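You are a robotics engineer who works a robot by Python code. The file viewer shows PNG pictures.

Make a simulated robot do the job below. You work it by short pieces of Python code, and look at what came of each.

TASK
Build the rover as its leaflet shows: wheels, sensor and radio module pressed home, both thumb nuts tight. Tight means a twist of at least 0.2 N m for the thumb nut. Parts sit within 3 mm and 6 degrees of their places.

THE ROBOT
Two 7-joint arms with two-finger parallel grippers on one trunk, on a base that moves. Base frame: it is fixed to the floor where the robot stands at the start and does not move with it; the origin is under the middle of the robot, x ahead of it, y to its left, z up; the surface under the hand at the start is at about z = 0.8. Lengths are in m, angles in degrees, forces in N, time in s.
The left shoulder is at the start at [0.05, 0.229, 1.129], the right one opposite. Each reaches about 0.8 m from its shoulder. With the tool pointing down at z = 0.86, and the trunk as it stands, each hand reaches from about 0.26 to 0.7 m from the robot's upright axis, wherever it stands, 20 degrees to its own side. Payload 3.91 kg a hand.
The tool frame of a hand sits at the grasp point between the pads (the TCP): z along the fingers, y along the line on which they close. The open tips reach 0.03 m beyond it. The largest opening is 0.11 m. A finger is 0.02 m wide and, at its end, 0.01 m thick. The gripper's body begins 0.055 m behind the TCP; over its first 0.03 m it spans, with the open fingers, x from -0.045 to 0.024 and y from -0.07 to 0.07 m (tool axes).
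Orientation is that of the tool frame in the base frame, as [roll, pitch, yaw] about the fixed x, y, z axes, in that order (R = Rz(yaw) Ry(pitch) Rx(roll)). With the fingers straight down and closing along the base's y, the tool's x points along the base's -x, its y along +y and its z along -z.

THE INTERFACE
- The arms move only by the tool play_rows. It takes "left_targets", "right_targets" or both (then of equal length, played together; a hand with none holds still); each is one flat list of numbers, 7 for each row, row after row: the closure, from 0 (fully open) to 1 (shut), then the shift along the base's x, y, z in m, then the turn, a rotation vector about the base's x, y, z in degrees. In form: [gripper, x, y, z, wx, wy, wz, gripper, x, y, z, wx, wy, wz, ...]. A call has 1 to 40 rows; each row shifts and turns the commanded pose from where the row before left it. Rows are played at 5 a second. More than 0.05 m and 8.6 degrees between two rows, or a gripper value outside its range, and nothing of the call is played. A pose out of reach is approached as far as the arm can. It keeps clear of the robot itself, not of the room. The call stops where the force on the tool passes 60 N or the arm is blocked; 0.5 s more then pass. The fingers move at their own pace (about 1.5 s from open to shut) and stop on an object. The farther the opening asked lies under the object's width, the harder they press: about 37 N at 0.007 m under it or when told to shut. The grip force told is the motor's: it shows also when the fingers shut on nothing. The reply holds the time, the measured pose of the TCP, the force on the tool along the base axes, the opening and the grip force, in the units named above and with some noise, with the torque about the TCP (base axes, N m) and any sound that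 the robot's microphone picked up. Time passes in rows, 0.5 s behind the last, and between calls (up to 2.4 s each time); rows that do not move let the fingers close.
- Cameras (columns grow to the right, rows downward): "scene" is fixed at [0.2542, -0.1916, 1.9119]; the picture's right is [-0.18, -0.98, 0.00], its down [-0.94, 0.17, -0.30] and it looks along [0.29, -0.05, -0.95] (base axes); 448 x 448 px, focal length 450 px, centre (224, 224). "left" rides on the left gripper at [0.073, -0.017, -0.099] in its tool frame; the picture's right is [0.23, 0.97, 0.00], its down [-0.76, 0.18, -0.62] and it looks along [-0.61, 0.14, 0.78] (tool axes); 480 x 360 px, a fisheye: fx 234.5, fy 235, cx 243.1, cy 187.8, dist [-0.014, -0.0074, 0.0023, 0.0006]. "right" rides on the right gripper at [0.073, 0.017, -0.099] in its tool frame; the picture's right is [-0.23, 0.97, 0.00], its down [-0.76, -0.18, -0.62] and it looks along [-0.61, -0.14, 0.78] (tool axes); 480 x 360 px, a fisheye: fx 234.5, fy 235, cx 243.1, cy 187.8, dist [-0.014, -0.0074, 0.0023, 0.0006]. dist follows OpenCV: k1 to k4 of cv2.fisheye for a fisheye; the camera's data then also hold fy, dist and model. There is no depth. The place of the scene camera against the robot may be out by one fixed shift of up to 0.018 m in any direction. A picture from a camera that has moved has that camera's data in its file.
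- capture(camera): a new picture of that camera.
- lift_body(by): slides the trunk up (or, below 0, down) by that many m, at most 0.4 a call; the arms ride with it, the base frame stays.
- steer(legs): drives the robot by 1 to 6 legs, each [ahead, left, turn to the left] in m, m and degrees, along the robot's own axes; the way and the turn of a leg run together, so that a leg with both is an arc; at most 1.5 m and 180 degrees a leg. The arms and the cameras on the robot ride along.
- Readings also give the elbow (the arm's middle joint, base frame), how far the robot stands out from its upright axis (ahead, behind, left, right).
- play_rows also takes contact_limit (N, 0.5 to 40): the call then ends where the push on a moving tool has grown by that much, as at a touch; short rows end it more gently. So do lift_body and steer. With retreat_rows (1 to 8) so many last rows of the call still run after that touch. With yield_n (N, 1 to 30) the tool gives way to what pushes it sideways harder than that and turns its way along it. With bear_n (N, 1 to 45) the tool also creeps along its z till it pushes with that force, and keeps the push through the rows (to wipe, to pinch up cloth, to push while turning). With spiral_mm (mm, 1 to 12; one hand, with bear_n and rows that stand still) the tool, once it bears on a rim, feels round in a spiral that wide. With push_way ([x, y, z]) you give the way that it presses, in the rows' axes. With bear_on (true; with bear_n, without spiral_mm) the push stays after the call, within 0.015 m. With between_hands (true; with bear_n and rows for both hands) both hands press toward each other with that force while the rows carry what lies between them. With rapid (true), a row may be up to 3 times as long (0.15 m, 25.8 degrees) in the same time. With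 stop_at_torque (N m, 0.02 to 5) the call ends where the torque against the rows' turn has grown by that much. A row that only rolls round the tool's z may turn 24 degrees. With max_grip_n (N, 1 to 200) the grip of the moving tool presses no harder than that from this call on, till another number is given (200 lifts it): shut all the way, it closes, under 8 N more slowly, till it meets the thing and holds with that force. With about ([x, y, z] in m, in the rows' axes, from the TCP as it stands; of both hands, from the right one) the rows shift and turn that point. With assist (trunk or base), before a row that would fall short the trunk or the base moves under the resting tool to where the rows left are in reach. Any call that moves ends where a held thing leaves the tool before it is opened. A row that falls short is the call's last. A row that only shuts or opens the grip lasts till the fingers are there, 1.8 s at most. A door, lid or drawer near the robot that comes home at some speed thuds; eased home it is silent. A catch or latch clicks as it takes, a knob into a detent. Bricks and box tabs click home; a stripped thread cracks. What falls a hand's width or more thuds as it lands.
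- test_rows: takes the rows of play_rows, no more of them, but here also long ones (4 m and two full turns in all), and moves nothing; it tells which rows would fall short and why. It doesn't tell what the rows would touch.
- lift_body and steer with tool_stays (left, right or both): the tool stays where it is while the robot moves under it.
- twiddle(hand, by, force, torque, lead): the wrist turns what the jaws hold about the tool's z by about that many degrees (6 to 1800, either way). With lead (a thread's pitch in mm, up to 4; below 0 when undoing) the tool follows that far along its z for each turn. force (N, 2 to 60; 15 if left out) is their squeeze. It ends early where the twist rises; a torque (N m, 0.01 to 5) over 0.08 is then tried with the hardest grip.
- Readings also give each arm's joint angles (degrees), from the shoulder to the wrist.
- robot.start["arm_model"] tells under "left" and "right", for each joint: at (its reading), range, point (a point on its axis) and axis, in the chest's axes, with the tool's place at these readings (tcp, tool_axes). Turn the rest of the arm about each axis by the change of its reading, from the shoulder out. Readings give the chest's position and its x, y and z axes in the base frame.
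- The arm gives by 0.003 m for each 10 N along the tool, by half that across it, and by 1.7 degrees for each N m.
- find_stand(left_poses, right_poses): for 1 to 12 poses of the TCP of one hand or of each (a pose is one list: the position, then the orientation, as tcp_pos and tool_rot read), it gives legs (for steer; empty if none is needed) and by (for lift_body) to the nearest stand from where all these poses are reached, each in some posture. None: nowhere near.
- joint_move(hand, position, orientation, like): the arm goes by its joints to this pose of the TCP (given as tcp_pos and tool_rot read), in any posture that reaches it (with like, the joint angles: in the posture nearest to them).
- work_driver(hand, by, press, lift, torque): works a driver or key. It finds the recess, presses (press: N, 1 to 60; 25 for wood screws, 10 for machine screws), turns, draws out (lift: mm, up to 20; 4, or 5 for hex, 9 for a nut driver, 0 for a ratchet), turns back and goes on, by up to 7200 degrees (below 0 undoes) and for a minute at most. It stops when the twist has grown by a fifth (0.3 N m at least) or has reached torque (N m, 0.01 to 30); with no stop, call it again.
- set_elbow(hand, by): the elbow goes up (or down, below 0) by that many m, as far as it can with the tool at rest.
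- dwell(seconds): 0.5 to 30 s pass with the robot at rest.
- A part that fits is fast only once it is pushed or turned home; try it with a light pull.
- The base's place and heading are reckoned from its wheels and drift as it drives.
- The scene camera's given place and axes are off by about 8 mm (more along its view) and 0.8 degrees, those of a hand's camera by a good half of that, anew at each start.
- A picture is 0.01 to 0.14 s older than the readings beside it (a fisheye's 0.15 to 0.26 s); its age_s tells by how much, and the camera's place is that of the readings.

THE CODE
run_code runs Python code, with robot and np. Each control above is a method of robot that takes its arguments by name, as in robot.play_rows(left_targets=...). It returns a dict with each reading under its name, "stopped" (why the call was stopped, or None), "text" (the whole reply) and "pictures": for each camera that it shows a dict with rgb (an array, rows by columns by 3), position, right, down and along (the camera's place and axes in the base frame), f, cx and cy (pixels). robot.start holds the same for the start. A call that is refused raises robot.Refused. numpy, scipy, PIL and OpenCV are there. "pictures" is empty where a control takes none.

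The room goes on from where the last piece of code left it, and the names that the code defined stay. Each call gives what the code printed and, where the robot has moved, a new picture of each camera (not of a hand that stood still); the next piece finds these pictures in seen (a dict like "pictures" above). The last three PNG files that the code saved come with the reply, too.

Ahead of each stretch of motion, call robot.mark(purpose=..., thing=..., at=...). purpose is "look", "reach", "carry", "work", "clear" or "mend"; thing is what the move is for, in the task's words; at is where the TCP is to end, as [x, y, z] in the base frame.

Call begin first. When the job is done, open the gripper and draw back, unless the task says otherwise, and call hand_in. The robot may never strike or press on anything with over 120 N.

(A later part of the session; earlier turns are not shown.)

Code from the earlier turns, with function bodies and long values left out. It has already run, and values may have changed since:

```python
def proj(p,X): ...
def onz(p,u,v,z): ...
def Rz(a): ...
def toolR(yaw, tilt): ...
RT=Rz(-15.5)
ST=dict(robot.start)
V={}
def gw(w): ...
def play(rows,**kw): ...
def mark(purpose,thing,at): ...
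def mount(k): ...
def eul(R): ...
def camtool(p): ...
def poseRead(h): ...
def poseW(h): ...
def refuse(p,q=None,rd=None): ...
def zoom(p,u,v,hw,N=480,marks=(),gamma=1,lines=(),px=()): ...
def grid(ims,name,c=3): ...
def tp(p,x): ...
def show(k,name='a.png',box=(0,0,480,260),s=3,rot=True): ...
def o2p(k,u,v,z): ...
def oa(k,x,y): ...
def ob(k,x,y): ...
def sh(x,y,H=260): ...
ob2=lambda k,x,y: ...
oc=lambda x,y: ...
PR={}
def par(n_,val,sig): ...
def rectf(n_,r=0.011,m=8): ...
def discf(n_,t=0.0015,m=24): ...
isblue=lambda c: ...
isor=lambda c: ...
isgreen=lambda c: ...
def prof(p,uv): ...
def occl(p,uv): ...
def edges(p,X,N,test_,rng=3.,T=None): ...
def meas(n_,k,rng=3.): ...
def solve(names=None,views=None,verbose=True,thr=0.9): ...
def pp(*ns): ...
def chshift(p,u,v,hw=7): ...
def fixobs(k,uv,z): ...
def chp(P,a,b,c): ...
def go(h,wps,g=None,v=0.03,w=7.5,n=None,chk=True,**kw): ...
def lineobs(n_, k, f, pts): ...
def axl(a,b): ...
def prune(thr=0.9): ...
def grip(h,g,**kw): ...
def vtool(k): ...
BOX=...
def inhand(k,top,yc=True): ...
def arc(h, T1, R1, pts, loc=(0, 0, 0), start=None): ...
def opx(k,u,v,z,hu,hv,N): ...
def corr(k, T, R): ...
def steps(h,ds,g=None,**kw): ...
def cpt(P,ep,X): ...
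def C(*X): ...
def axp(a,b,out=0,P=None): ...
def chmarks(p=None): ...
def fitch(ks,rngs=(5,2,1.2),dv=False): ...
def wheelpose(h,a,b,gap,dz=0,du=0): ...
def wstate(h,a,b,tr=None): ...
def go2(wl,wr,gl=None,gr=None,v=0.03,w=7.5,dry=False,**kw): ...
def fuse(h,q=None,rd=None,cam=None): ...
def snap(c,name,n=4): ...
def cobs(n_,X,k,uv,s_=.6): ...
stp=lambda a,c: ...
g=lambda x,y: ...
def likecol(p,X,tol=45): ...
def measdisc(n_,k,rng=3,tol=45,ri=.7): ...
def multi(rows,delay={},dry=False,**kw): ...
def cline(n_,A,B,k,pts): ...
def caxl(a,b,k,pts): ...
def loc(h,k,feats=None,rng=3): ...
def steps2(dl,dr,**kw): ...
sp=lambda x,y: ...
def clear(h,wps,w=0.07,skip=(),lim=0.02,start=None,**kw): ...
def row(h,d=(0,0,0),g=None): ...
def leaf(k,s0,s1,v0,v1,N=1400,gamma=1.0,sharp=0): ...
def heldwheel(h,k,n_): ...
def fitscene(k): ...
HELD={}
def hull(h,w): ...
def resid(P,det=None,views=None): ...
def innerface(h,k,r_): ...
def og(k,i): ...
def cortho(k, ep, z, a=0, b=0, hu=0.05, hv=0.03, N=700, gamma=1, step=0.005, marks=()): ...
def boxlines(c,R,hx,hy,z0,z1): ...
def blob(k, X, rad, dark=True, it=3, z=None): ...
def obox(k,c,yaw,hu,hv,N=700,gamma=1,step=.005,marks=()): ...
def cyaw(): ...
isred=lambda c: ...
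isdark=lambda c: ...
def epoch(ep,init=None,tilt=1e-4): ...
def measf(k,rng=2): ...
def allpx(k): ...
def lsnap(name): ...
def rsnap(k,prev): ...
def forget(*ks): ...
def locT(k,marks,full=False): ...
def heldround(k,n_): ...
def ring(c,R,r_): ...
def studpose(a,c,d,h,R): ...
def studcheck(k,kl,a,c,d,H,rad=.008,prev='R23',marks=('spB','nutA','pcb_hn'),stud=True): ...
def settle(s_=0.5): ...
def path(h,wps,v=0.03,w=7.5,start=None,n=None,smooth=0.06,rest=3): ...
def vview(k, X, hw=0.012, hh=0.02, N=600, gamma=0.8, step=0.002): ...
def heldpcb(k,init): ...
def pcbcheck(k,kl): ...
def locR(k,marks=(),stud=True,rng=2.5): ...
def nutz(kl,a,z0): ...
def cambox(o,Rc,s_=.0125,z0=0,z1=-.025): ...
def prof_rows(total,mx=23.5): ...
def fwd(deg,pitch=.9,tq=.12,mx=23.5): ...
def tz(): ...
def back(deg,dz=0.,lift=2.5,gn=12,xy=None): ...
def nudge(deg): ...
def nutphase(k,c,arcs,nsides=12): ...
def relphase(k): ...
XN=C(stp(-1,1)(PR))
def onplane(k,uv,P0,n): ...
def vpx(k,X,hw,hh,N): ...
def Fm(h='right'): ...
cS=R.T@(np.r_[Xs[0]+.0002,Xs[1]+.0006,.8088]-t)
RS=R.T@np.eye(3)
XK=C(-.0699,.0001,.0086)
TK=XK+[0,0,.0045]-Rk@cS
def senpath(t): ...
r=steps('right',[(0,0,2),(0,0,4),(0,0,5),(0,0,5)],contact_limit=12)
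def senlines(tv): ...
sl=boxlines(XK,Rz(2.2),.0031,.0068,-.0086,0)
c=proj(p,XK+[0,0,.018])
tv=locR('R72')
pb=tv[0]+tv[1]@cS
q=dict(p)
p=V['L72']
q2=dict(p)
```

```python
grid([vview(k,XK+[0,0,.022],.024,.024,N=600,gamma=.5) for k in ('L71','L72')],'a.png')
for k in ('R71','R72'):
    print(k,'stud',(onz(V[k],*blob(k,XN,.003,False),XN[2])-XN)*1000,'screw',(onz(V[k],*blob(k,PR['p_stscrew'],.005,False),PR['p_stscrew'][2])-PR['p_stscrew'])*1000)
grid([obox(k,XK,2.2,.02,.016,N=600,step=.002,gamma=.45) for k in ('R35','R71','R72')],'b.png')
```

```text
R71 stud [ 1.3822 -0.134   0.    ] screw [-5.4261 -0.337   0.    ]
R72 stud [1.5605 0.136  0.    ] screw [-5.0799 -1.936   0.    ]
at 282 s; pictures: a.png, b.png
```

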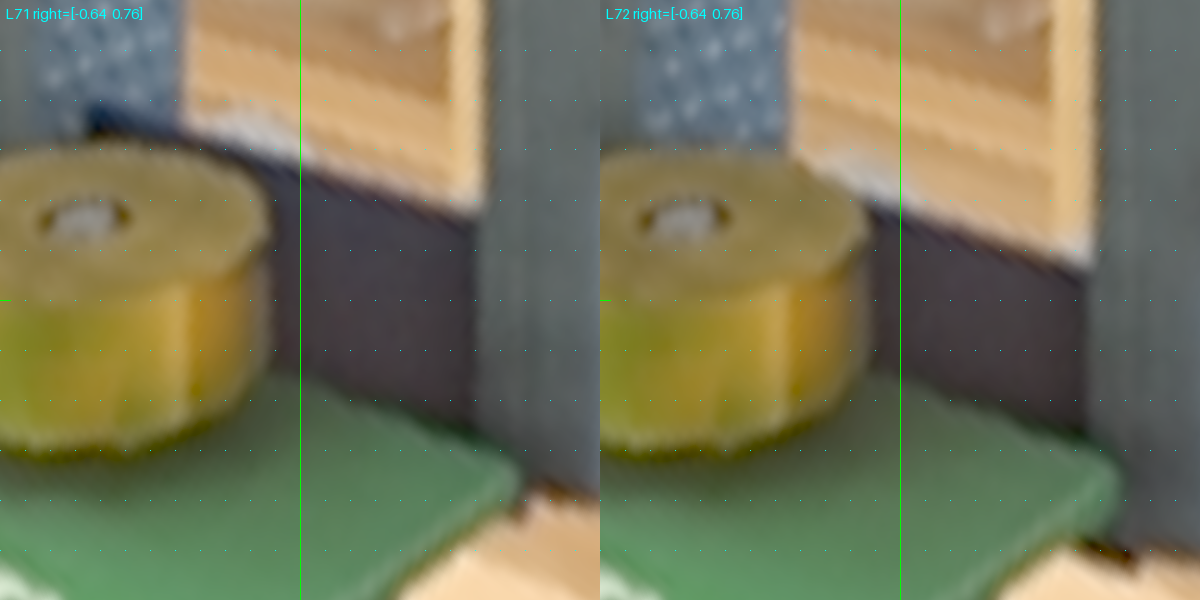

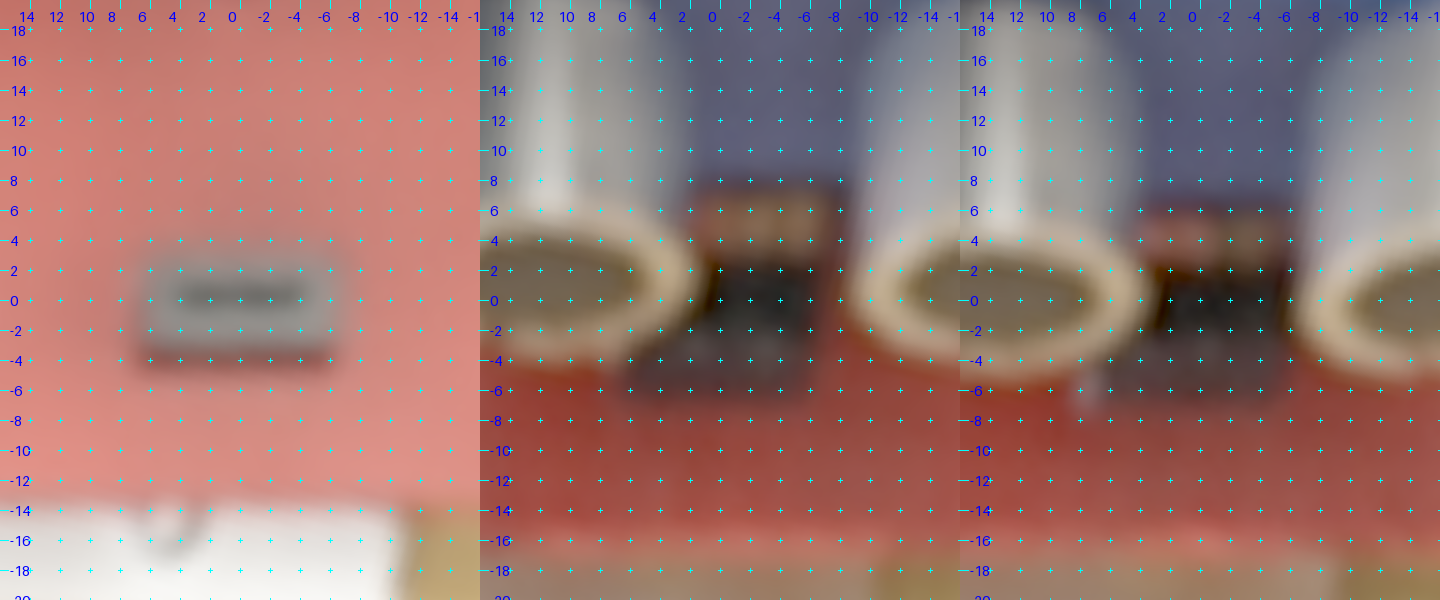

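```python
steps('right',[(-.25,-.22,0)]*4+[(0,0,0)]*3,bear_n=3)
def sencheck(n,prev):
    global tv
    rsnap('R%d'%n,prev); lsnap('L%d'%n); tv=locR('R%d'%n); pb=tv[0]+tv[1]@cS; print('pins - slot',(pb-XK)*1000,eul(tv[1]))
    p=V['R%d'%n]; q=dict(p); q['rgb']=np.clip(p['rgb']*2.2,0,255)
    grid([zoom(q,248,152,40,N=700,gamma=.7,lines=senlines(tv)),vview('L%d'%n,XK+[0,0,.022],.024,.024,N=600,gamma=.5)],'a.png')
sencheck(73,'R72')
```

```text
t 283.4 stopped: None
  > left_mean force: [0.34, -0.15, 0.04]
  > right_mean force: [0.6, 0.07, 2.75]
  > right joints allow a turn about the tool's z of: [260.0, -80.0]
  right [ 0.5433 -0.0883  0.9072] yaw/tilt/roll [ 2.1 -0.1  0.2] F [ 1.1 -0.9  2.4] T [-0.   -0.02 -0.01] open 0.0429 28.3 q [81.3, 20.2, -86.7, 115.7, -97.2, 93.5, -87.5] cz 1.1245
rms 0.82 n 30
{('b_2', 'R73'): array([ 0.6, -0.8])}
rms 0.82 n 30
{('b_2', 'R73'): array([ 0.6, -0.8])}
dv_R73 [-0.1  0.4  0.2 -0.1 -0.  -0. ] +- [0.8 0.4 0.8 1.2 1.2 1.2]
pins - slot [-0.0672  1.0543  0.0883] [ 2.16 -0.09  0.26]
at 283 s; pictures: scene, a.png
```

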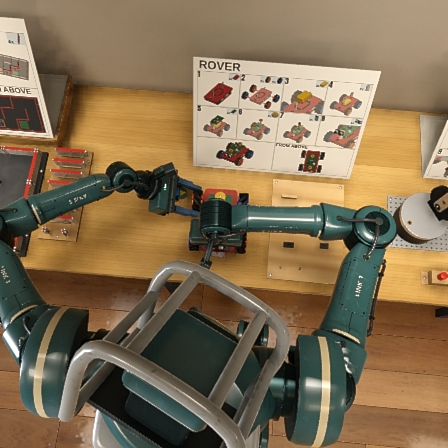

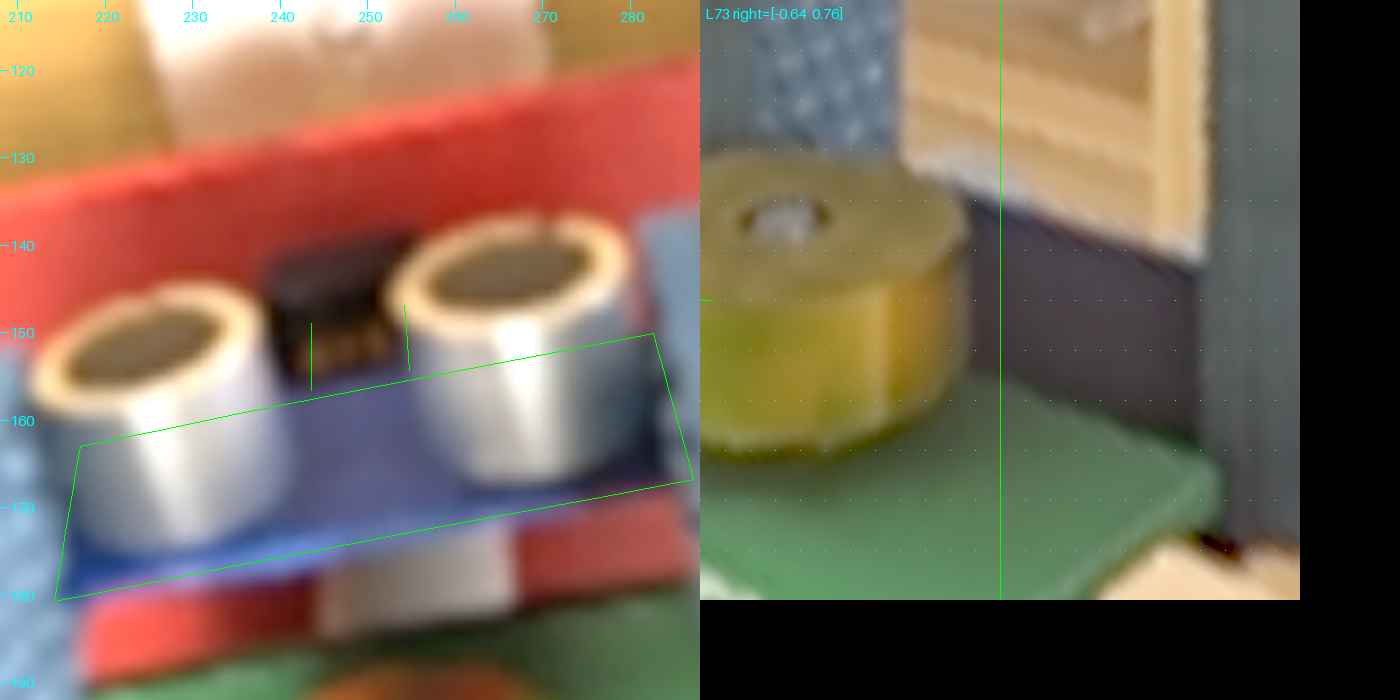

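```python
steps('right',[(0,-.3,0)]*4+[(0,0,0)]*3,bear_n=3)
sencheck(74,'R73')
```

```text
t 285.2 stopped: None
  > left_mean force: [-0.14, -0.22, -0.18]
  > right_mean force: [-0.56, 2.14, 0.57]
  > right joints allow a turn about the tool's z of: [260.0, -80.0]
  right [ 0.5431 -0.0895  0.903 ] yaw/tilt/roll [ 2.1 -0.4  0.2] F [-2.2  0.7  2.3] T [0.03 0.13 0.01] open 0.0429 28.1 q [80.8, 20.5, -87.1, 115.6, -97.5, 93.2, -87.8] cz 1.1245
rms 0.8 n 27
{}
rms 0.8 n 27
{}
dv_R74 [-0.2 -0.1  0.2  0.1 -0.  -0. ] +- [0.8 0.6 0.8 1.2 1.2 1.2]
pins - slot [-0.8165 -0.1626 -3.8525] [ 2.12 -0.38  0.25]
at 285 s; pictures: scene, right, a.png
```

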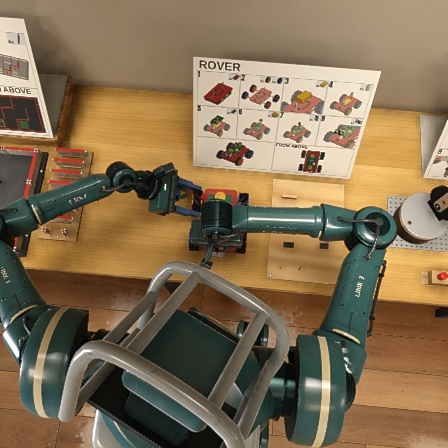

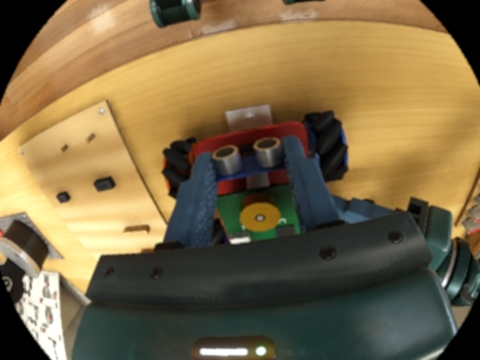

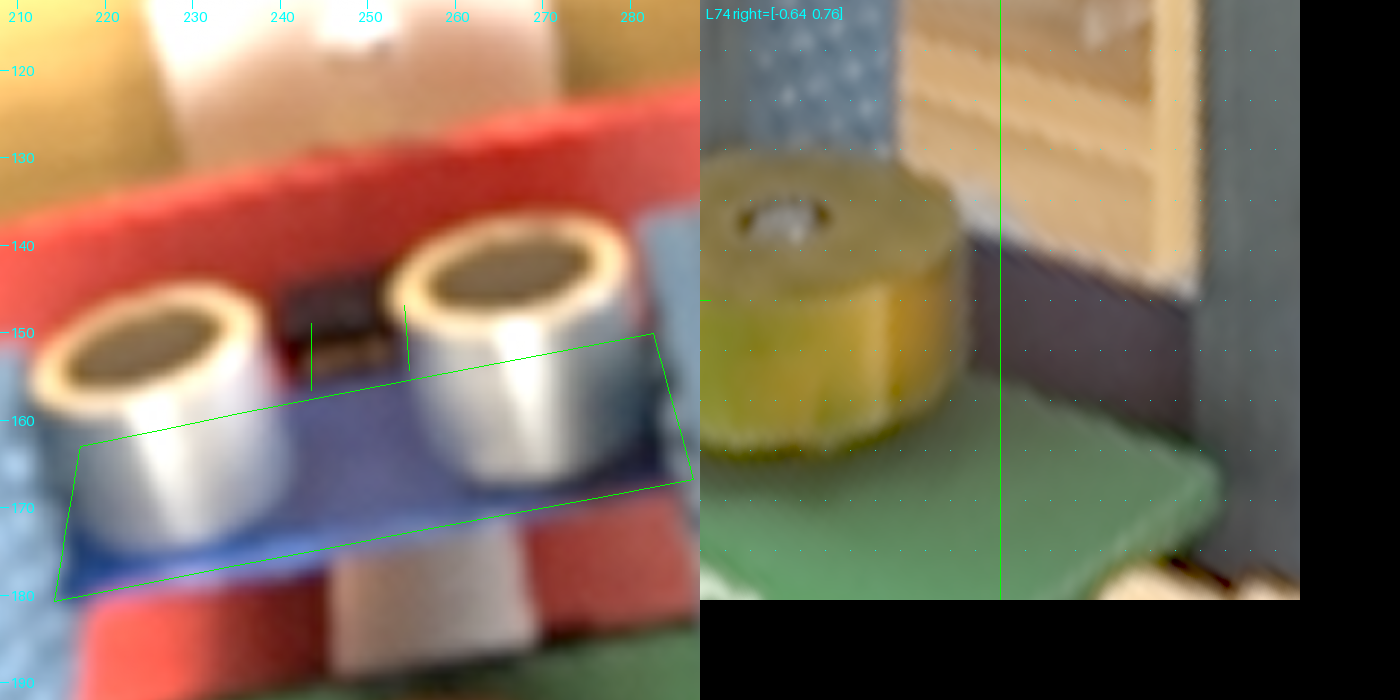

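```python
steps('right',[(0,.2,-1.2)]+[(0,0,-1.2)]*6,contact_limit=16)
print(RT.T@ST['left_wrist_force'])
sencheck(75,'R74')
```

```text
t 287.4 stopped: stopped in row 7 (right hand): the force on the tool changed by as much as was asked; the commanded pose now lies on the row's line, as far along as the tool got
  > right joints allow a turn about the tool's z of: [260.0, -80.0]
  > heard: snap
  > stopped in row 7 (right hand): the force on the tool changed by as much as was asked; the commanded pose now lies on the row's line, as far along as the tool got
  right [ 0.5425 -0.0899  0.9005] yaw/tilt/roll [ 2.2 -0.5  0.3] F [ 1.   0.3 -0.3] T [-0.01  0.13  0.04] open 0.0429 28.2 q [80.6, 20.5, -87.2, 115.6, -97.6, 93.1, -87.9] cz 1.1244
[-1.5151 -0.5239 -0.5   ]
rms 0.91 n 29
{('c_e', 'R75'): array([ 1.4, -0.8])}
rms 0.9 n 29
{('c_e', 'R75'): array([ 1.4, -0.8])}
dv_R75 [-0.1 -0.   0.   0.1 -0.   0. ] +- [0.8 0.4 0.8 1.2 1.2 1.2]
pins - slot [-1.6768 -0.2641 -6.2921] [ 2.24 -0.5   0.26]
at 287 s; pictures: scene, a.png
```

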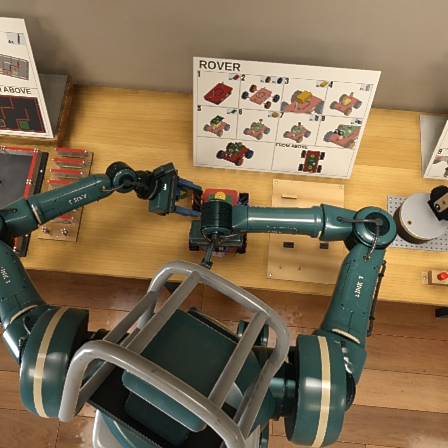

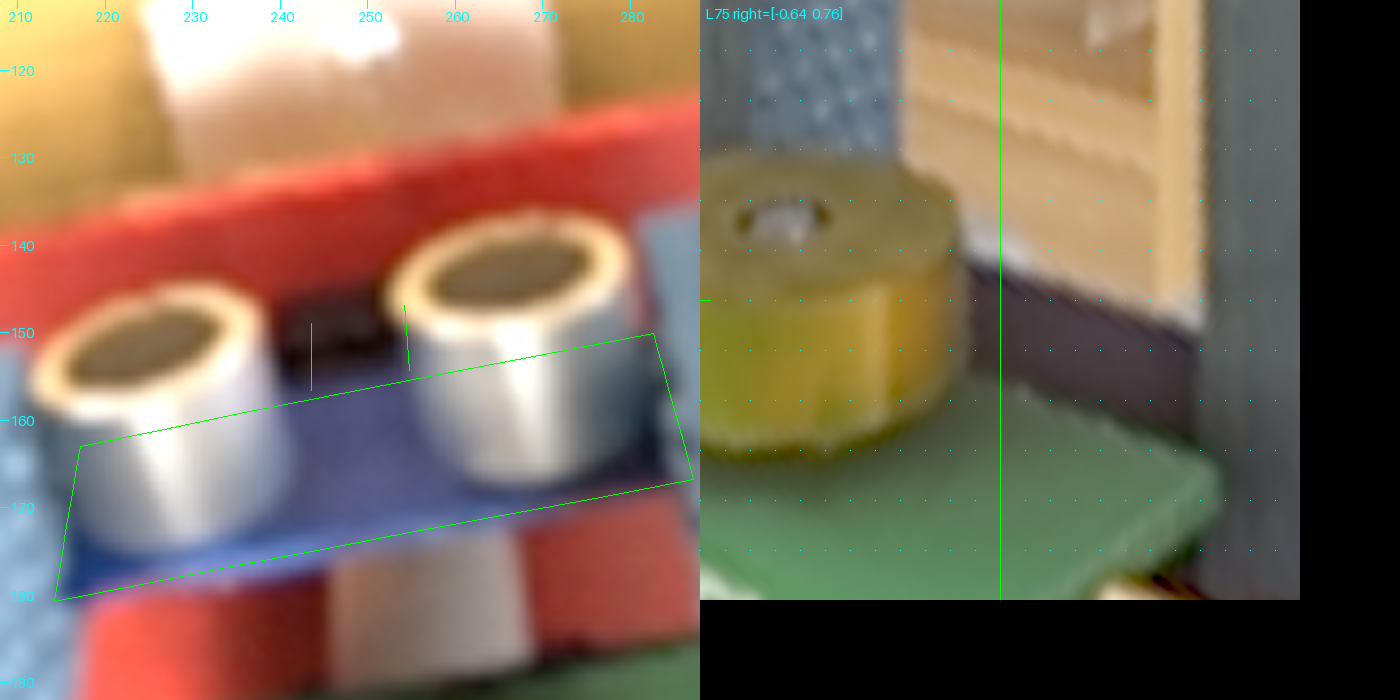

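```python
for d in (1.2,.9,.9):
    steps('right',[(0,0,d),(0,0,0),(0,0,0),(0,0,0)]); print(Fm(),Fm('left'))
    if Fm()[2]<-1.8: break
sencheck(76,'R75')
```

```text
t 288.2 stopped: None
  > left_mean force: [-1.68, -0.52, 0.3]
  > right_mean force: [2.03, 2.27, -1.71]
  > right joints allow a turn about the tool's z of: [260.0, -80.0]
  right [ 0.5427 -0.09    0.9009] yaw/tilt/roll [ 2.2 -0.3  0.4] F [ 1.9  3.2 -2.5] T [-0.    0.16  0.01] open 0.0429 28.6 q [80.7, 20.6, -87.2, 115.8, -97.8, 93.0, -87.8] cz 1.1245
[ 1.3495  2.7299 -1.71  ] [-1.4799 -0.95    0.3   ]
t 289.1 stopped: None
  > left_mean force: [-1.25, -0.54, 0.16]
  > right_mean force: [0.22, 0.2, -1.32]
  > right joints allow a turn about the tool's z of: [260.0, -80.0]
  > heard: pop
  right [ 0.5421 -0.0903  0.9041] yaw/tilt/roll [ 2.2 -0.   0.3] F [-0.5 -0.5 -0.7] T [-0.03  0.06  0.03] open 0.0429 28.0 q [80.9, 20.6, -87.1, 116.1, -97.8, 93.2, -87.5] cz 1.1246
[ 0.1586  0.2515 -1.32  ] [-1.0602 -0.8544  0.16  ]
t 290.0 stopped: None
  > left_mean force: [-1.03, -1.03, -0.08]
  > right_mean force: [-0.52, 1.41, -0.16]
  > right joints allow a turn about the tool's z of: [260.0, -80.0]
  right [ 0.5428 -0.0906  0.9039] yaw/tilt/roll [ 2.1 -0.1  0.3] F [-1.1 -0.1  0.6] T [ 0.05  0.02 -0.03] open 0.0429 28.2 q [80.9, 20.7, -87.1, 116.0, -97.8, 93.1, -87.6] cz 1.1245
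[-0.8779  1.2198 -0.16  ] [-0.7173 -1.2678 -0.08  ]
rms 0.86 n 28
{('c_e', 'R76'): array([1.])}
rms 0.86 n 28
{('c_e', 'R76'): array([1.1])}
dv_R76 [-0.3 -0.9 -0.3  0.4 -0.1  0. ] +- [0.8 0.5 0.8 1.2 1.2 1.2]
pins - slot [-1.9217 -0.9834 -3.3504] [ 2.17 -0.08  0.36]
at 290 s; pictures: scene, a.png
```

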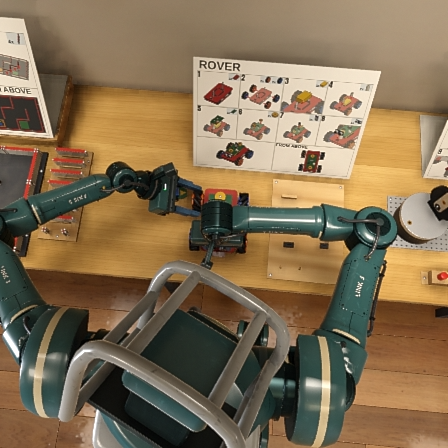

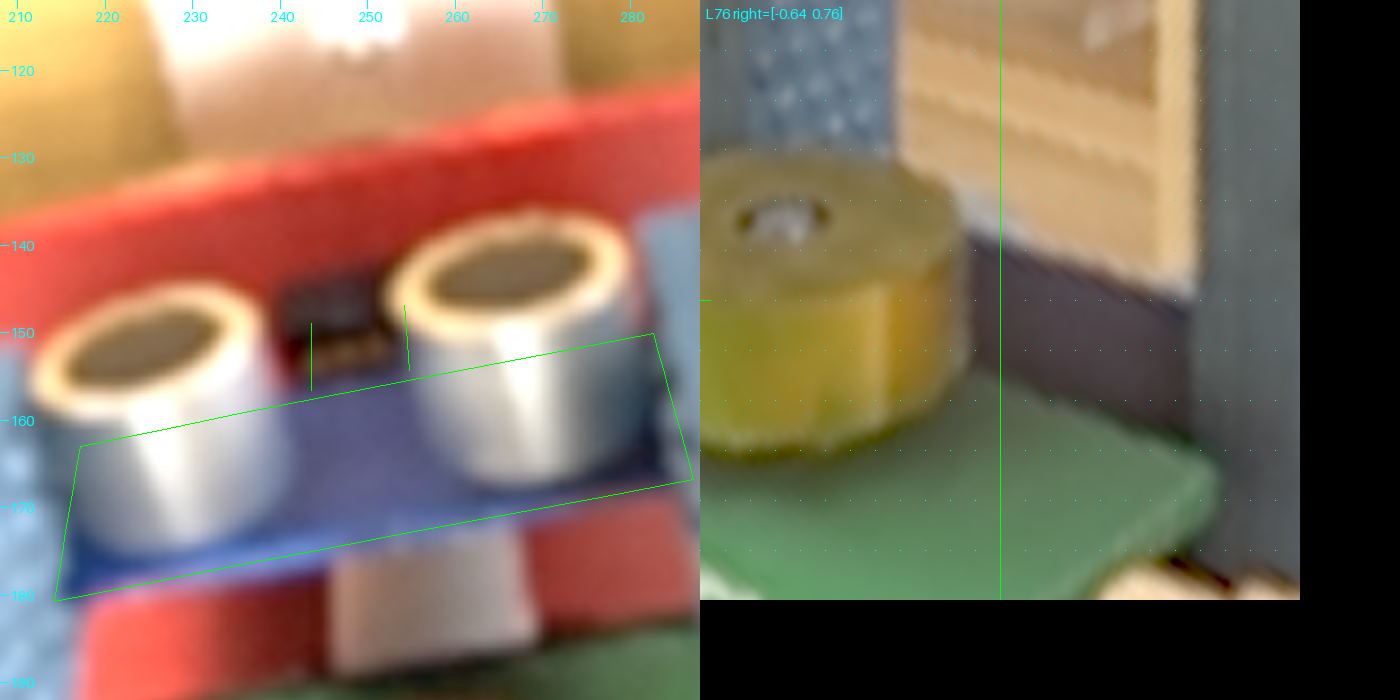

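```python
mark('mend','sensor',[0.543,-0.0898,0.9003])
steps('right',[(0,.2,2),(0,.1,2.5),(0,0,1.5),(0,0,0),(0,0,-1.5)]+[(0,0,-1.3)]*6,contact_limit=6)
sencheck(77,'R76')
```

```text
t 292.5 stopped: None
  > right joints allow a turn about the tool's z of: [260.0, -80.0]
  > heard: snap
  right [ 0.5425 -0.0895  0.9016] yaw/tilt/roll [ 2.1 -0.2  0.2] F [0.7 0.8 2.8] T [-0.05  0.09  0.02] open 0.0429 27.7 q [80.7, 20.5, -87.3, 115.8, -97.9, 93.1, -87.6] cz 1.1246
rms 0.8 n 28
{}
rms 0.8 n 28
{}
dv_R77 [-0.   0.2 -0.  -0.  -0.  -0. ] +- [0.8 0.4 0.8 1.2 1.2 1.2]
pins - slot [-1.3194 -0.0842 -5.3987] [ 2.13 -0.18  0.25]
at 292 s; pictures: scene, a.png
```

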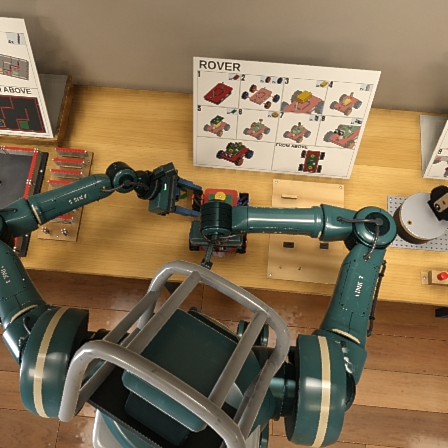

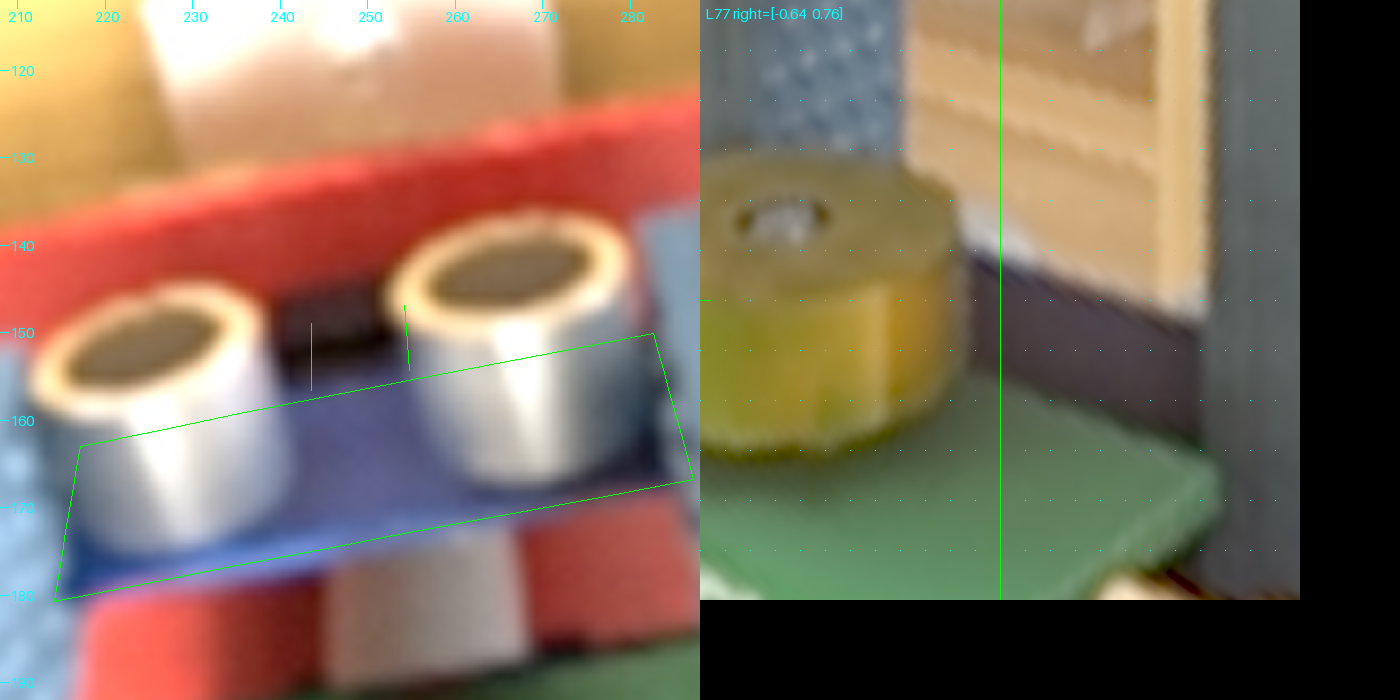

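```python
mark('work','sensor',[0.543,-0.0898,0.9005])
steps('right',[(0,0,-1.2),(0,0,-1.2),(0,0,0),(0,0,0),(0,0,0)]); f1=Fm(); print(f1,Fm('left'))
sencheck(78,'R77')
d=max(0,f1[2]*.3)
steps('right',[(0,0,d*.6),(0,0,d*.4),(0,0,0),(0,0,0),(0,0,0)]); print(Fm(),Fm('left'))
sencheck(79,'R78')
```

```text
t 293.5 stopped: None
  > left_mean force: [0.28, -0.73, -0.23]
  > right_mean force: [-0.41, -0.91, 8.06]
  > right joints allow a turn about the tool's z of: [260.0, -80.0]
  right [ 0.5427 -0.0895  0.9016] yaw/tilt/roll [ 2.1 -0.2  0.2] F [-0.  -0.7  8.1] T [-0.1  0.1  0. ] open 0.0429 27.8 q [80.7, 20.5, -87.3, 115.8, -98.0, 93.1, -87.7] cz 1.1246
[-0.1519 -0.9865  8.06  ] [ 0.4649 -0.6286 -0.23  ]
rms 0.78 n 28
{}
rms 0.78 n 28
{}
dv_R78 [-0.1 -0.1  0.   0.1 -0.  -0. ] +- [0.8 0.4 0.8 1.2 1.2 1.2]
pins - slot [-1.2706 -0.0503 -5.6111] [ 2.16 -0.14  0.25]
t 294.6 stopped: None
  > left_mean force: [0.0, -0.78, -0.48]
  > right_mean force: [-1.84, 0.02, 3.14]
  > right joints allow a turn about the tool's z of: [260.0, -80.0]
  right [ 0.5425 -0.0892  0.9015] yaw/tilt/roll [ 2.2 -0.4  0.2] F [-2.4 -1.1  3.1] T [-0.07  0.14 -0.03] open 0.0429 28.1 q [80.7, 20.4, -87.3, 115.6, -97.7, 93.1, -87.8] cz 1.1245
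[-1.7784 -0.4724  3.14  ] [ 0.2084 -0.7516 -0.48  ]
rms 0.88 n 29
{('c_e', 'R79'): array([ 1.3, -0.7])}
rms 0.87 n 30
{('c_e', 'R79'): array([ 1.4, -0.7])}
dv_R79 [-0.1 -0.3 -0.1  0.1 -0.1  0.1] +- [0.8 0.4 0.8 1.2 1.2 1.2]
pins - slot [-1.8314  0.3486 -5.5106] [ 2.22 -0.35  0.2 ]
at 295 s; pictures: scene, a.png
```

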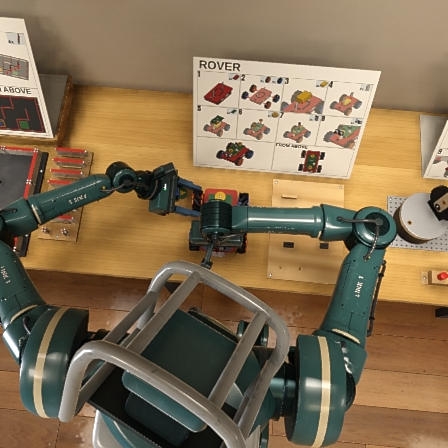

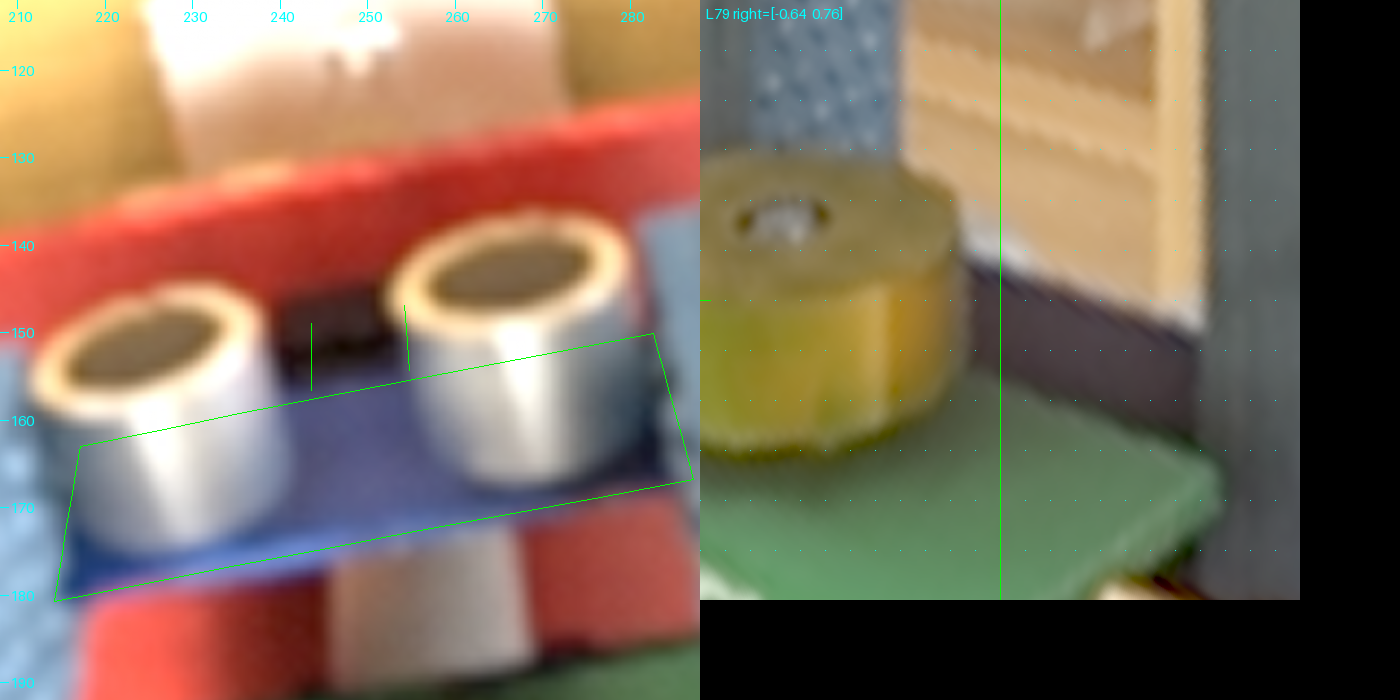

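```python
steps('right',[(0,0,.6),(0,0,.5),(0,0,0),(0,0,0),(0,0,0),(0,0,0)]); print(Fm(),Fm('left'))
sencheck(80,'R79')
```

```text
t 295.9 stopped: None
  > left_mean force: [-0.24, -0.67, -0.41]
  > right_mean force: [-2.4, 0.6, -0.05]
  > right joints allow a turn about the tool's z of: [260.0, -80.0]
  right [ 0.5427 -0.089   0.9017] yaw/tilt/roll [ 2.2 -0.3  0.2] F [-1.6 -0.   0.8] T [-0.07  0.16  0.01] open 0.0429 27.7 q [80.7, 20.4, -87.2, 115.6, -97.7, 93.1, -87.9] cz 1.1245
[-2.4731 -0.0632 -0.05  ] [-0.0522 -0.7098 -0.41  ]
rms 0.99 n 31
{('b_2', 'R80'): 1.11, ('c_e', 'R80'): array([ 1.4, -0.6])}
rms 0.9 n 30
{('b_2', 'R80'): 1.04}
dv_R80 [-0.  -0.1 -0.1  0.1 -0.   0.1] +- [0.8 0.4 0.8 1.2 1.2 1.2]
pins - slot [-1.4985  0.5427 -5.1995] [ 2.24 -0.36  0.2 ]
at 296 s; pictures: scene, a.png
```

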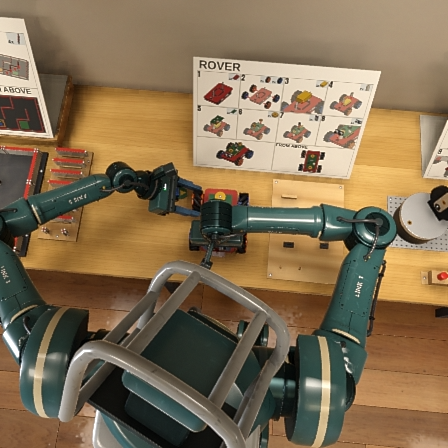

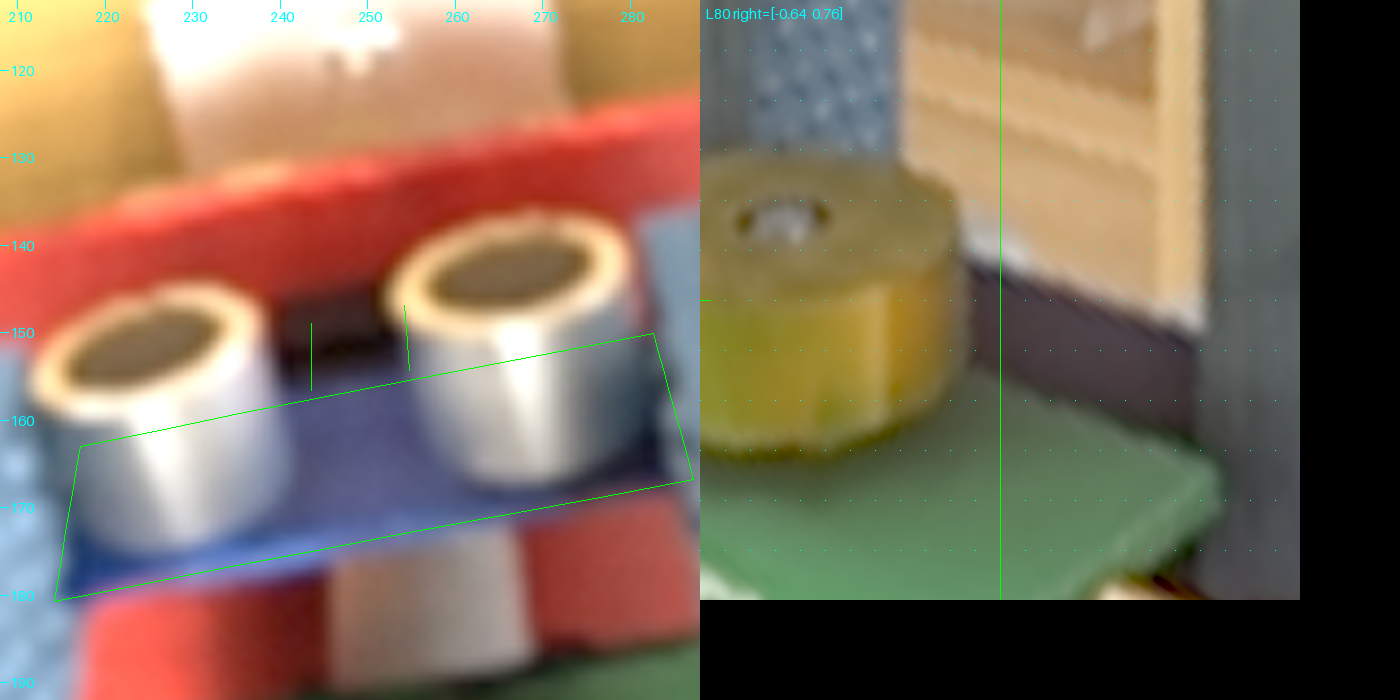

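```python
steps('right',[(-.2,0,.5),(0,0,0),(0,0,0),(0,0,0),(0,0,0)]); print(Fm(),Fm('left'))
sencheck(81,'R80')
```

```text
t 297.2 stopped: None
  > left_mean force: [0.18, -0.67, -0.14]
  > right_mean force: [-2.0, 0.54, -2.96]
  > right joints allow a turn about the tool's z of: [260.0, -80.0]
  right [ 0.5434 -0.0897  0.9016] yaw/tilt/roll [ 2.2 -0.3  0.2] F [ 0.2  0.3 -3.1] T [-0.09  0.19  0.02] open 0.0429 28.3 q [80.7, 20.5, -87.2, 115.6, -97.7, 93.1, -87.9] cz 1.1245
[-2.0716 -0.0141 -2.96  ] [ 0.3525 -0.5975 -0.14  ]
rms 0.98 n 30
{('b_2', 'R81'): array([ 0.7, -1.2]), ('c_e', 'R81'): array([ 1.8, -0.3])}
rms 0.86 n 30
{('b_2', 'R81'): 0.87}
dv_R81 [-0.1 -0.4 -0.1  0.2 -0.   0.1] +- [0.8 0.4 0.8 1.2 1.2 1.2]
pins - slot [-1.1169 -0.0544 -5.4857] [ 2.21 -0.34  0.22]
at 297 s; pictures: scene, a.png
```

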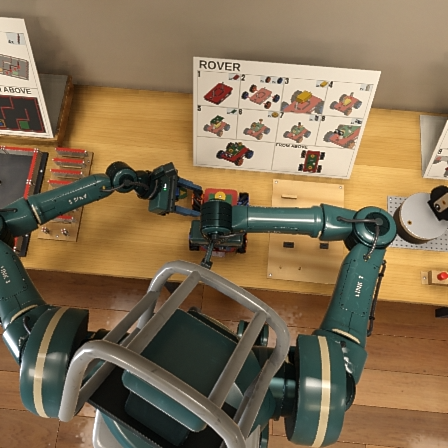

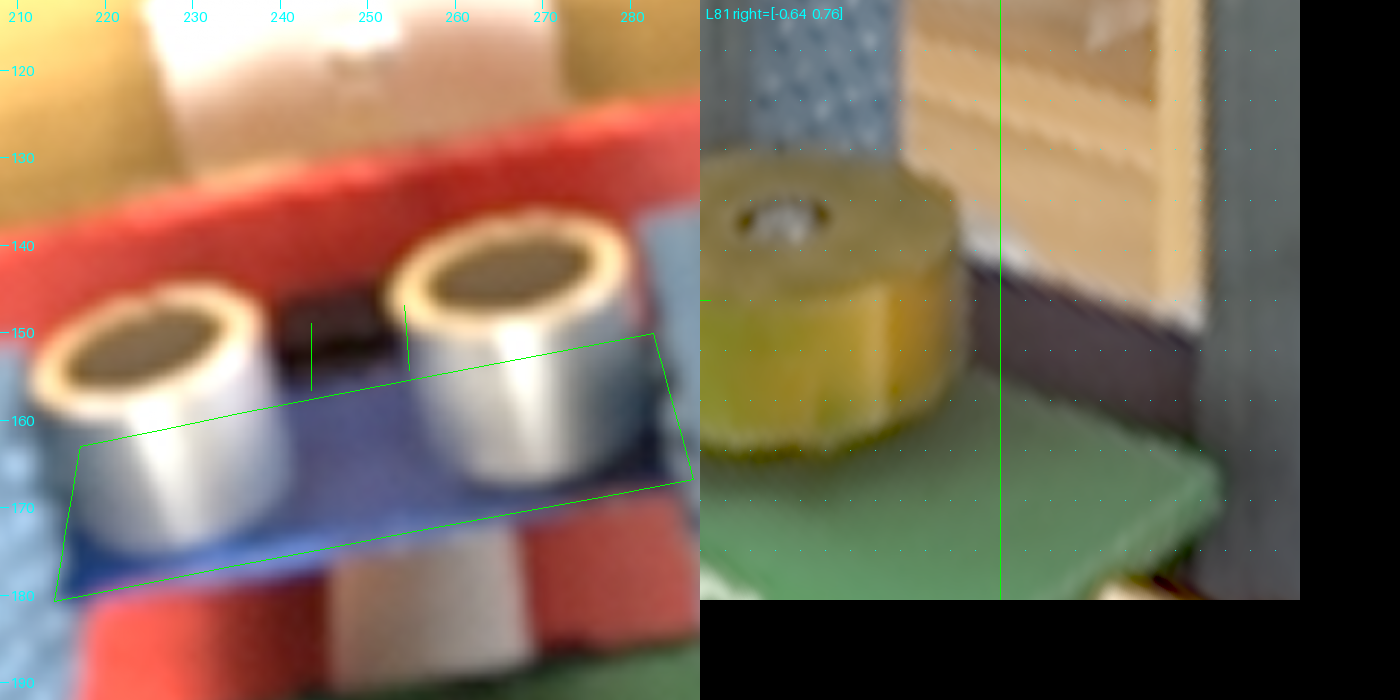

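```python
HELD.pop('right',None)
BOX['sensor']=(0.531,0.547,-0.112,-0.067,0.86,0.887)
TF=np.array([.56,-.22,1.02]); RF=toolR(8,10)
mark('clear','sensor',TF)
o=gw(.057)
r=play({'right':[row('right',(0,0,-1.2),g=o),row('right',g=o),row('right',(-.5,0,6),g=o),row('right',(-1,0,14),g=o)]})
t,R=poseW('right')
wps=[(t+[0,-.002,.035],R),(np.array([.547,-.13,1.0]),toolR(5,5)),(TF,RF)]
clear('right',wps,.057,lim=.015)
rows=path('right',wps); rows[3:,0]=gw(.08)
print(robot.test_rows(right_targets=rows.ravel().tolist())['text'])
play({'right':rows})
rsnap('R82','R81'); lsnap('L82')
grid([zoom(V['R82'],*proj(V['R82'],C(0,0,.02)),85,N=700,gamma=.7).rotate(180),zoom(V['L82'],350,110,115,N=700,gamma=.7)],'a.png')
grid([vview(k,XK+[0,0,.022],.03,.024,N=500,gamma=.5) for k in ('L81','L82')],'b.png')
```

```text
t 298.4 stopped: None
  > right joints allow a turn about the tool's z of: [260.0, -80.0]
  right [ 0.5415 -0.0898  0.9214] yaw/tilt/roll [ 2.2 -0.3  0.2] F [-0.3 -0.2  0.8] T [ 0.02 -0.    0.01] open 0.0569 0.1 q [82.5, 20.4, -85.3, 116.3, -95.1, 94.7, -87.2] cz 1.1245
clearance right {('finger', 'pcb'): (0.0093, 0.03), ('finger', 'sensor'): (0.0087, 0.03)}
every row is in reach
t 300.9 stopped: None
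  > left_mean force: [0.26, -0.63, 0.37]
  > right_mean force: [0.22, -0.25, -0.3]
  > right joints allow a turn about the tool's z of: [280.0, -60.0]
  right [ 0.5601 -0.2216  1.0212] yaw/tilt/roll [ 7.9 10.1 -0.1] F [-0.3 -0.5 -0.2] T [0.03 0.03 0.  ] open 0.0799 0.1 q [94.5, 47.5, -76.3, 129.9, -86.5, 98.4, -105.9] cz 1.1244
at 301 s; pictures: scene, right, a.png, b.png
```

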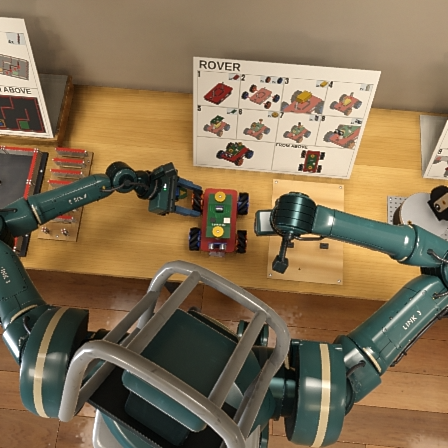

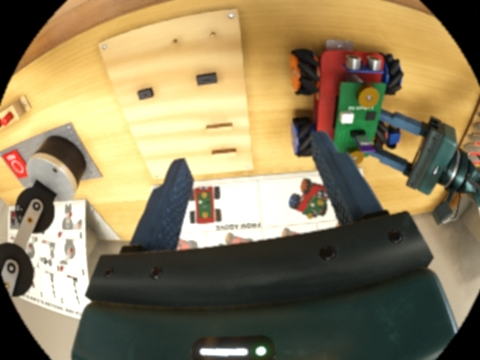

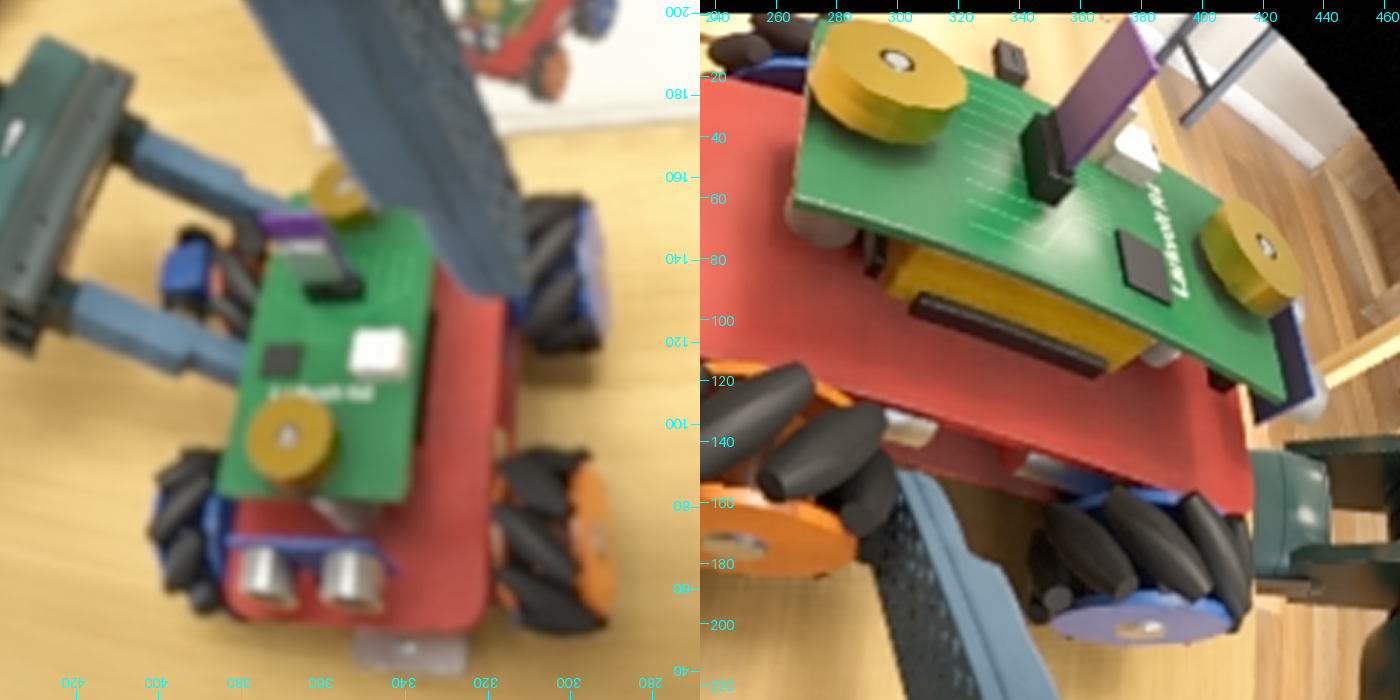

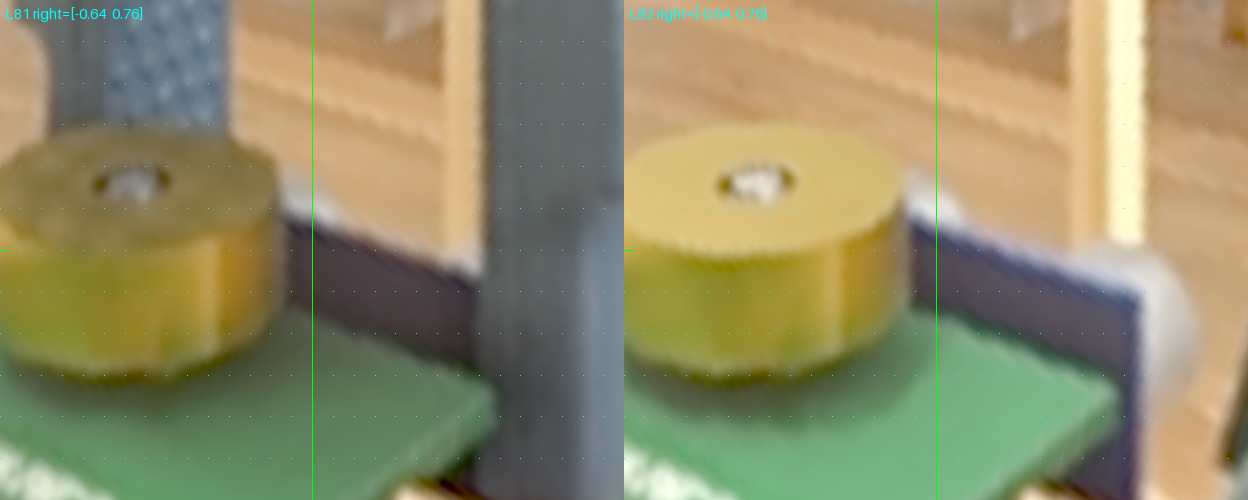

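```python
t,R=poseW('left'); print(ST['left_opening'])
TL=t-R[:,2]*.09+[0,0,.05]
wps=[(t-R[:,2]*.025,R),(t-R[:,2]*.055,R),(TL,R)]
clear('left',wps,.082,skip=('lcam','lbody','lwrist'),lim=.015)
o=gw(.082)
rows=path('left',wps,v=.02); rows[:,0]=o; rows=np.r_[[row('left',g=o)]*2,rows]
tx=robot.test_rows(left_targets=rows.ravel().tolist())['text']; print(tx)
if 'every row' in tx:
    mark('clear','rover',TL)
    play({'left':rows})
    snap('left','L83'); rsnap('R83','R82')
    grid([zoom(V['R83'],*proj(V['R83'],C(0,0,.02)),85,N=700,gamma=.7).rotate(180),zoom(V['L83'],*proj(V['L83'],C(0,0,.01)),100,N=700,gamma=.7)],'a.png')
```

```text
0.0588
clearance left {('finger', 'chassis'): (0.0063, 0.05), ('finger', 'wnl'): (0.0046, 0.05), ('finger', 'wfl'): (0.0086, 0.14)}
every row is in reach
t 304.3 stopped: None
  > left_mean force: [0.11, 0.15, 0.01]
  > right_mean force: [0.11, 0.29, 0.09]
  > left joints allow a turn about the tool's z of: [120.0, -260.0]
  left [0.6603 0.0631 0.9611] yaw/tilt/roll [ 92.5 -50.1   0.1] F [ 0.  -0.4  0.6] T [ 0.   -0.01 -0.02] open 0.0818 0.1 q [78.6, 58.7, -83.1, 105.1, -57.6, 53.9, -54.6] cz 1.1244
at 304 s; pictures: scene, left, a.png
```

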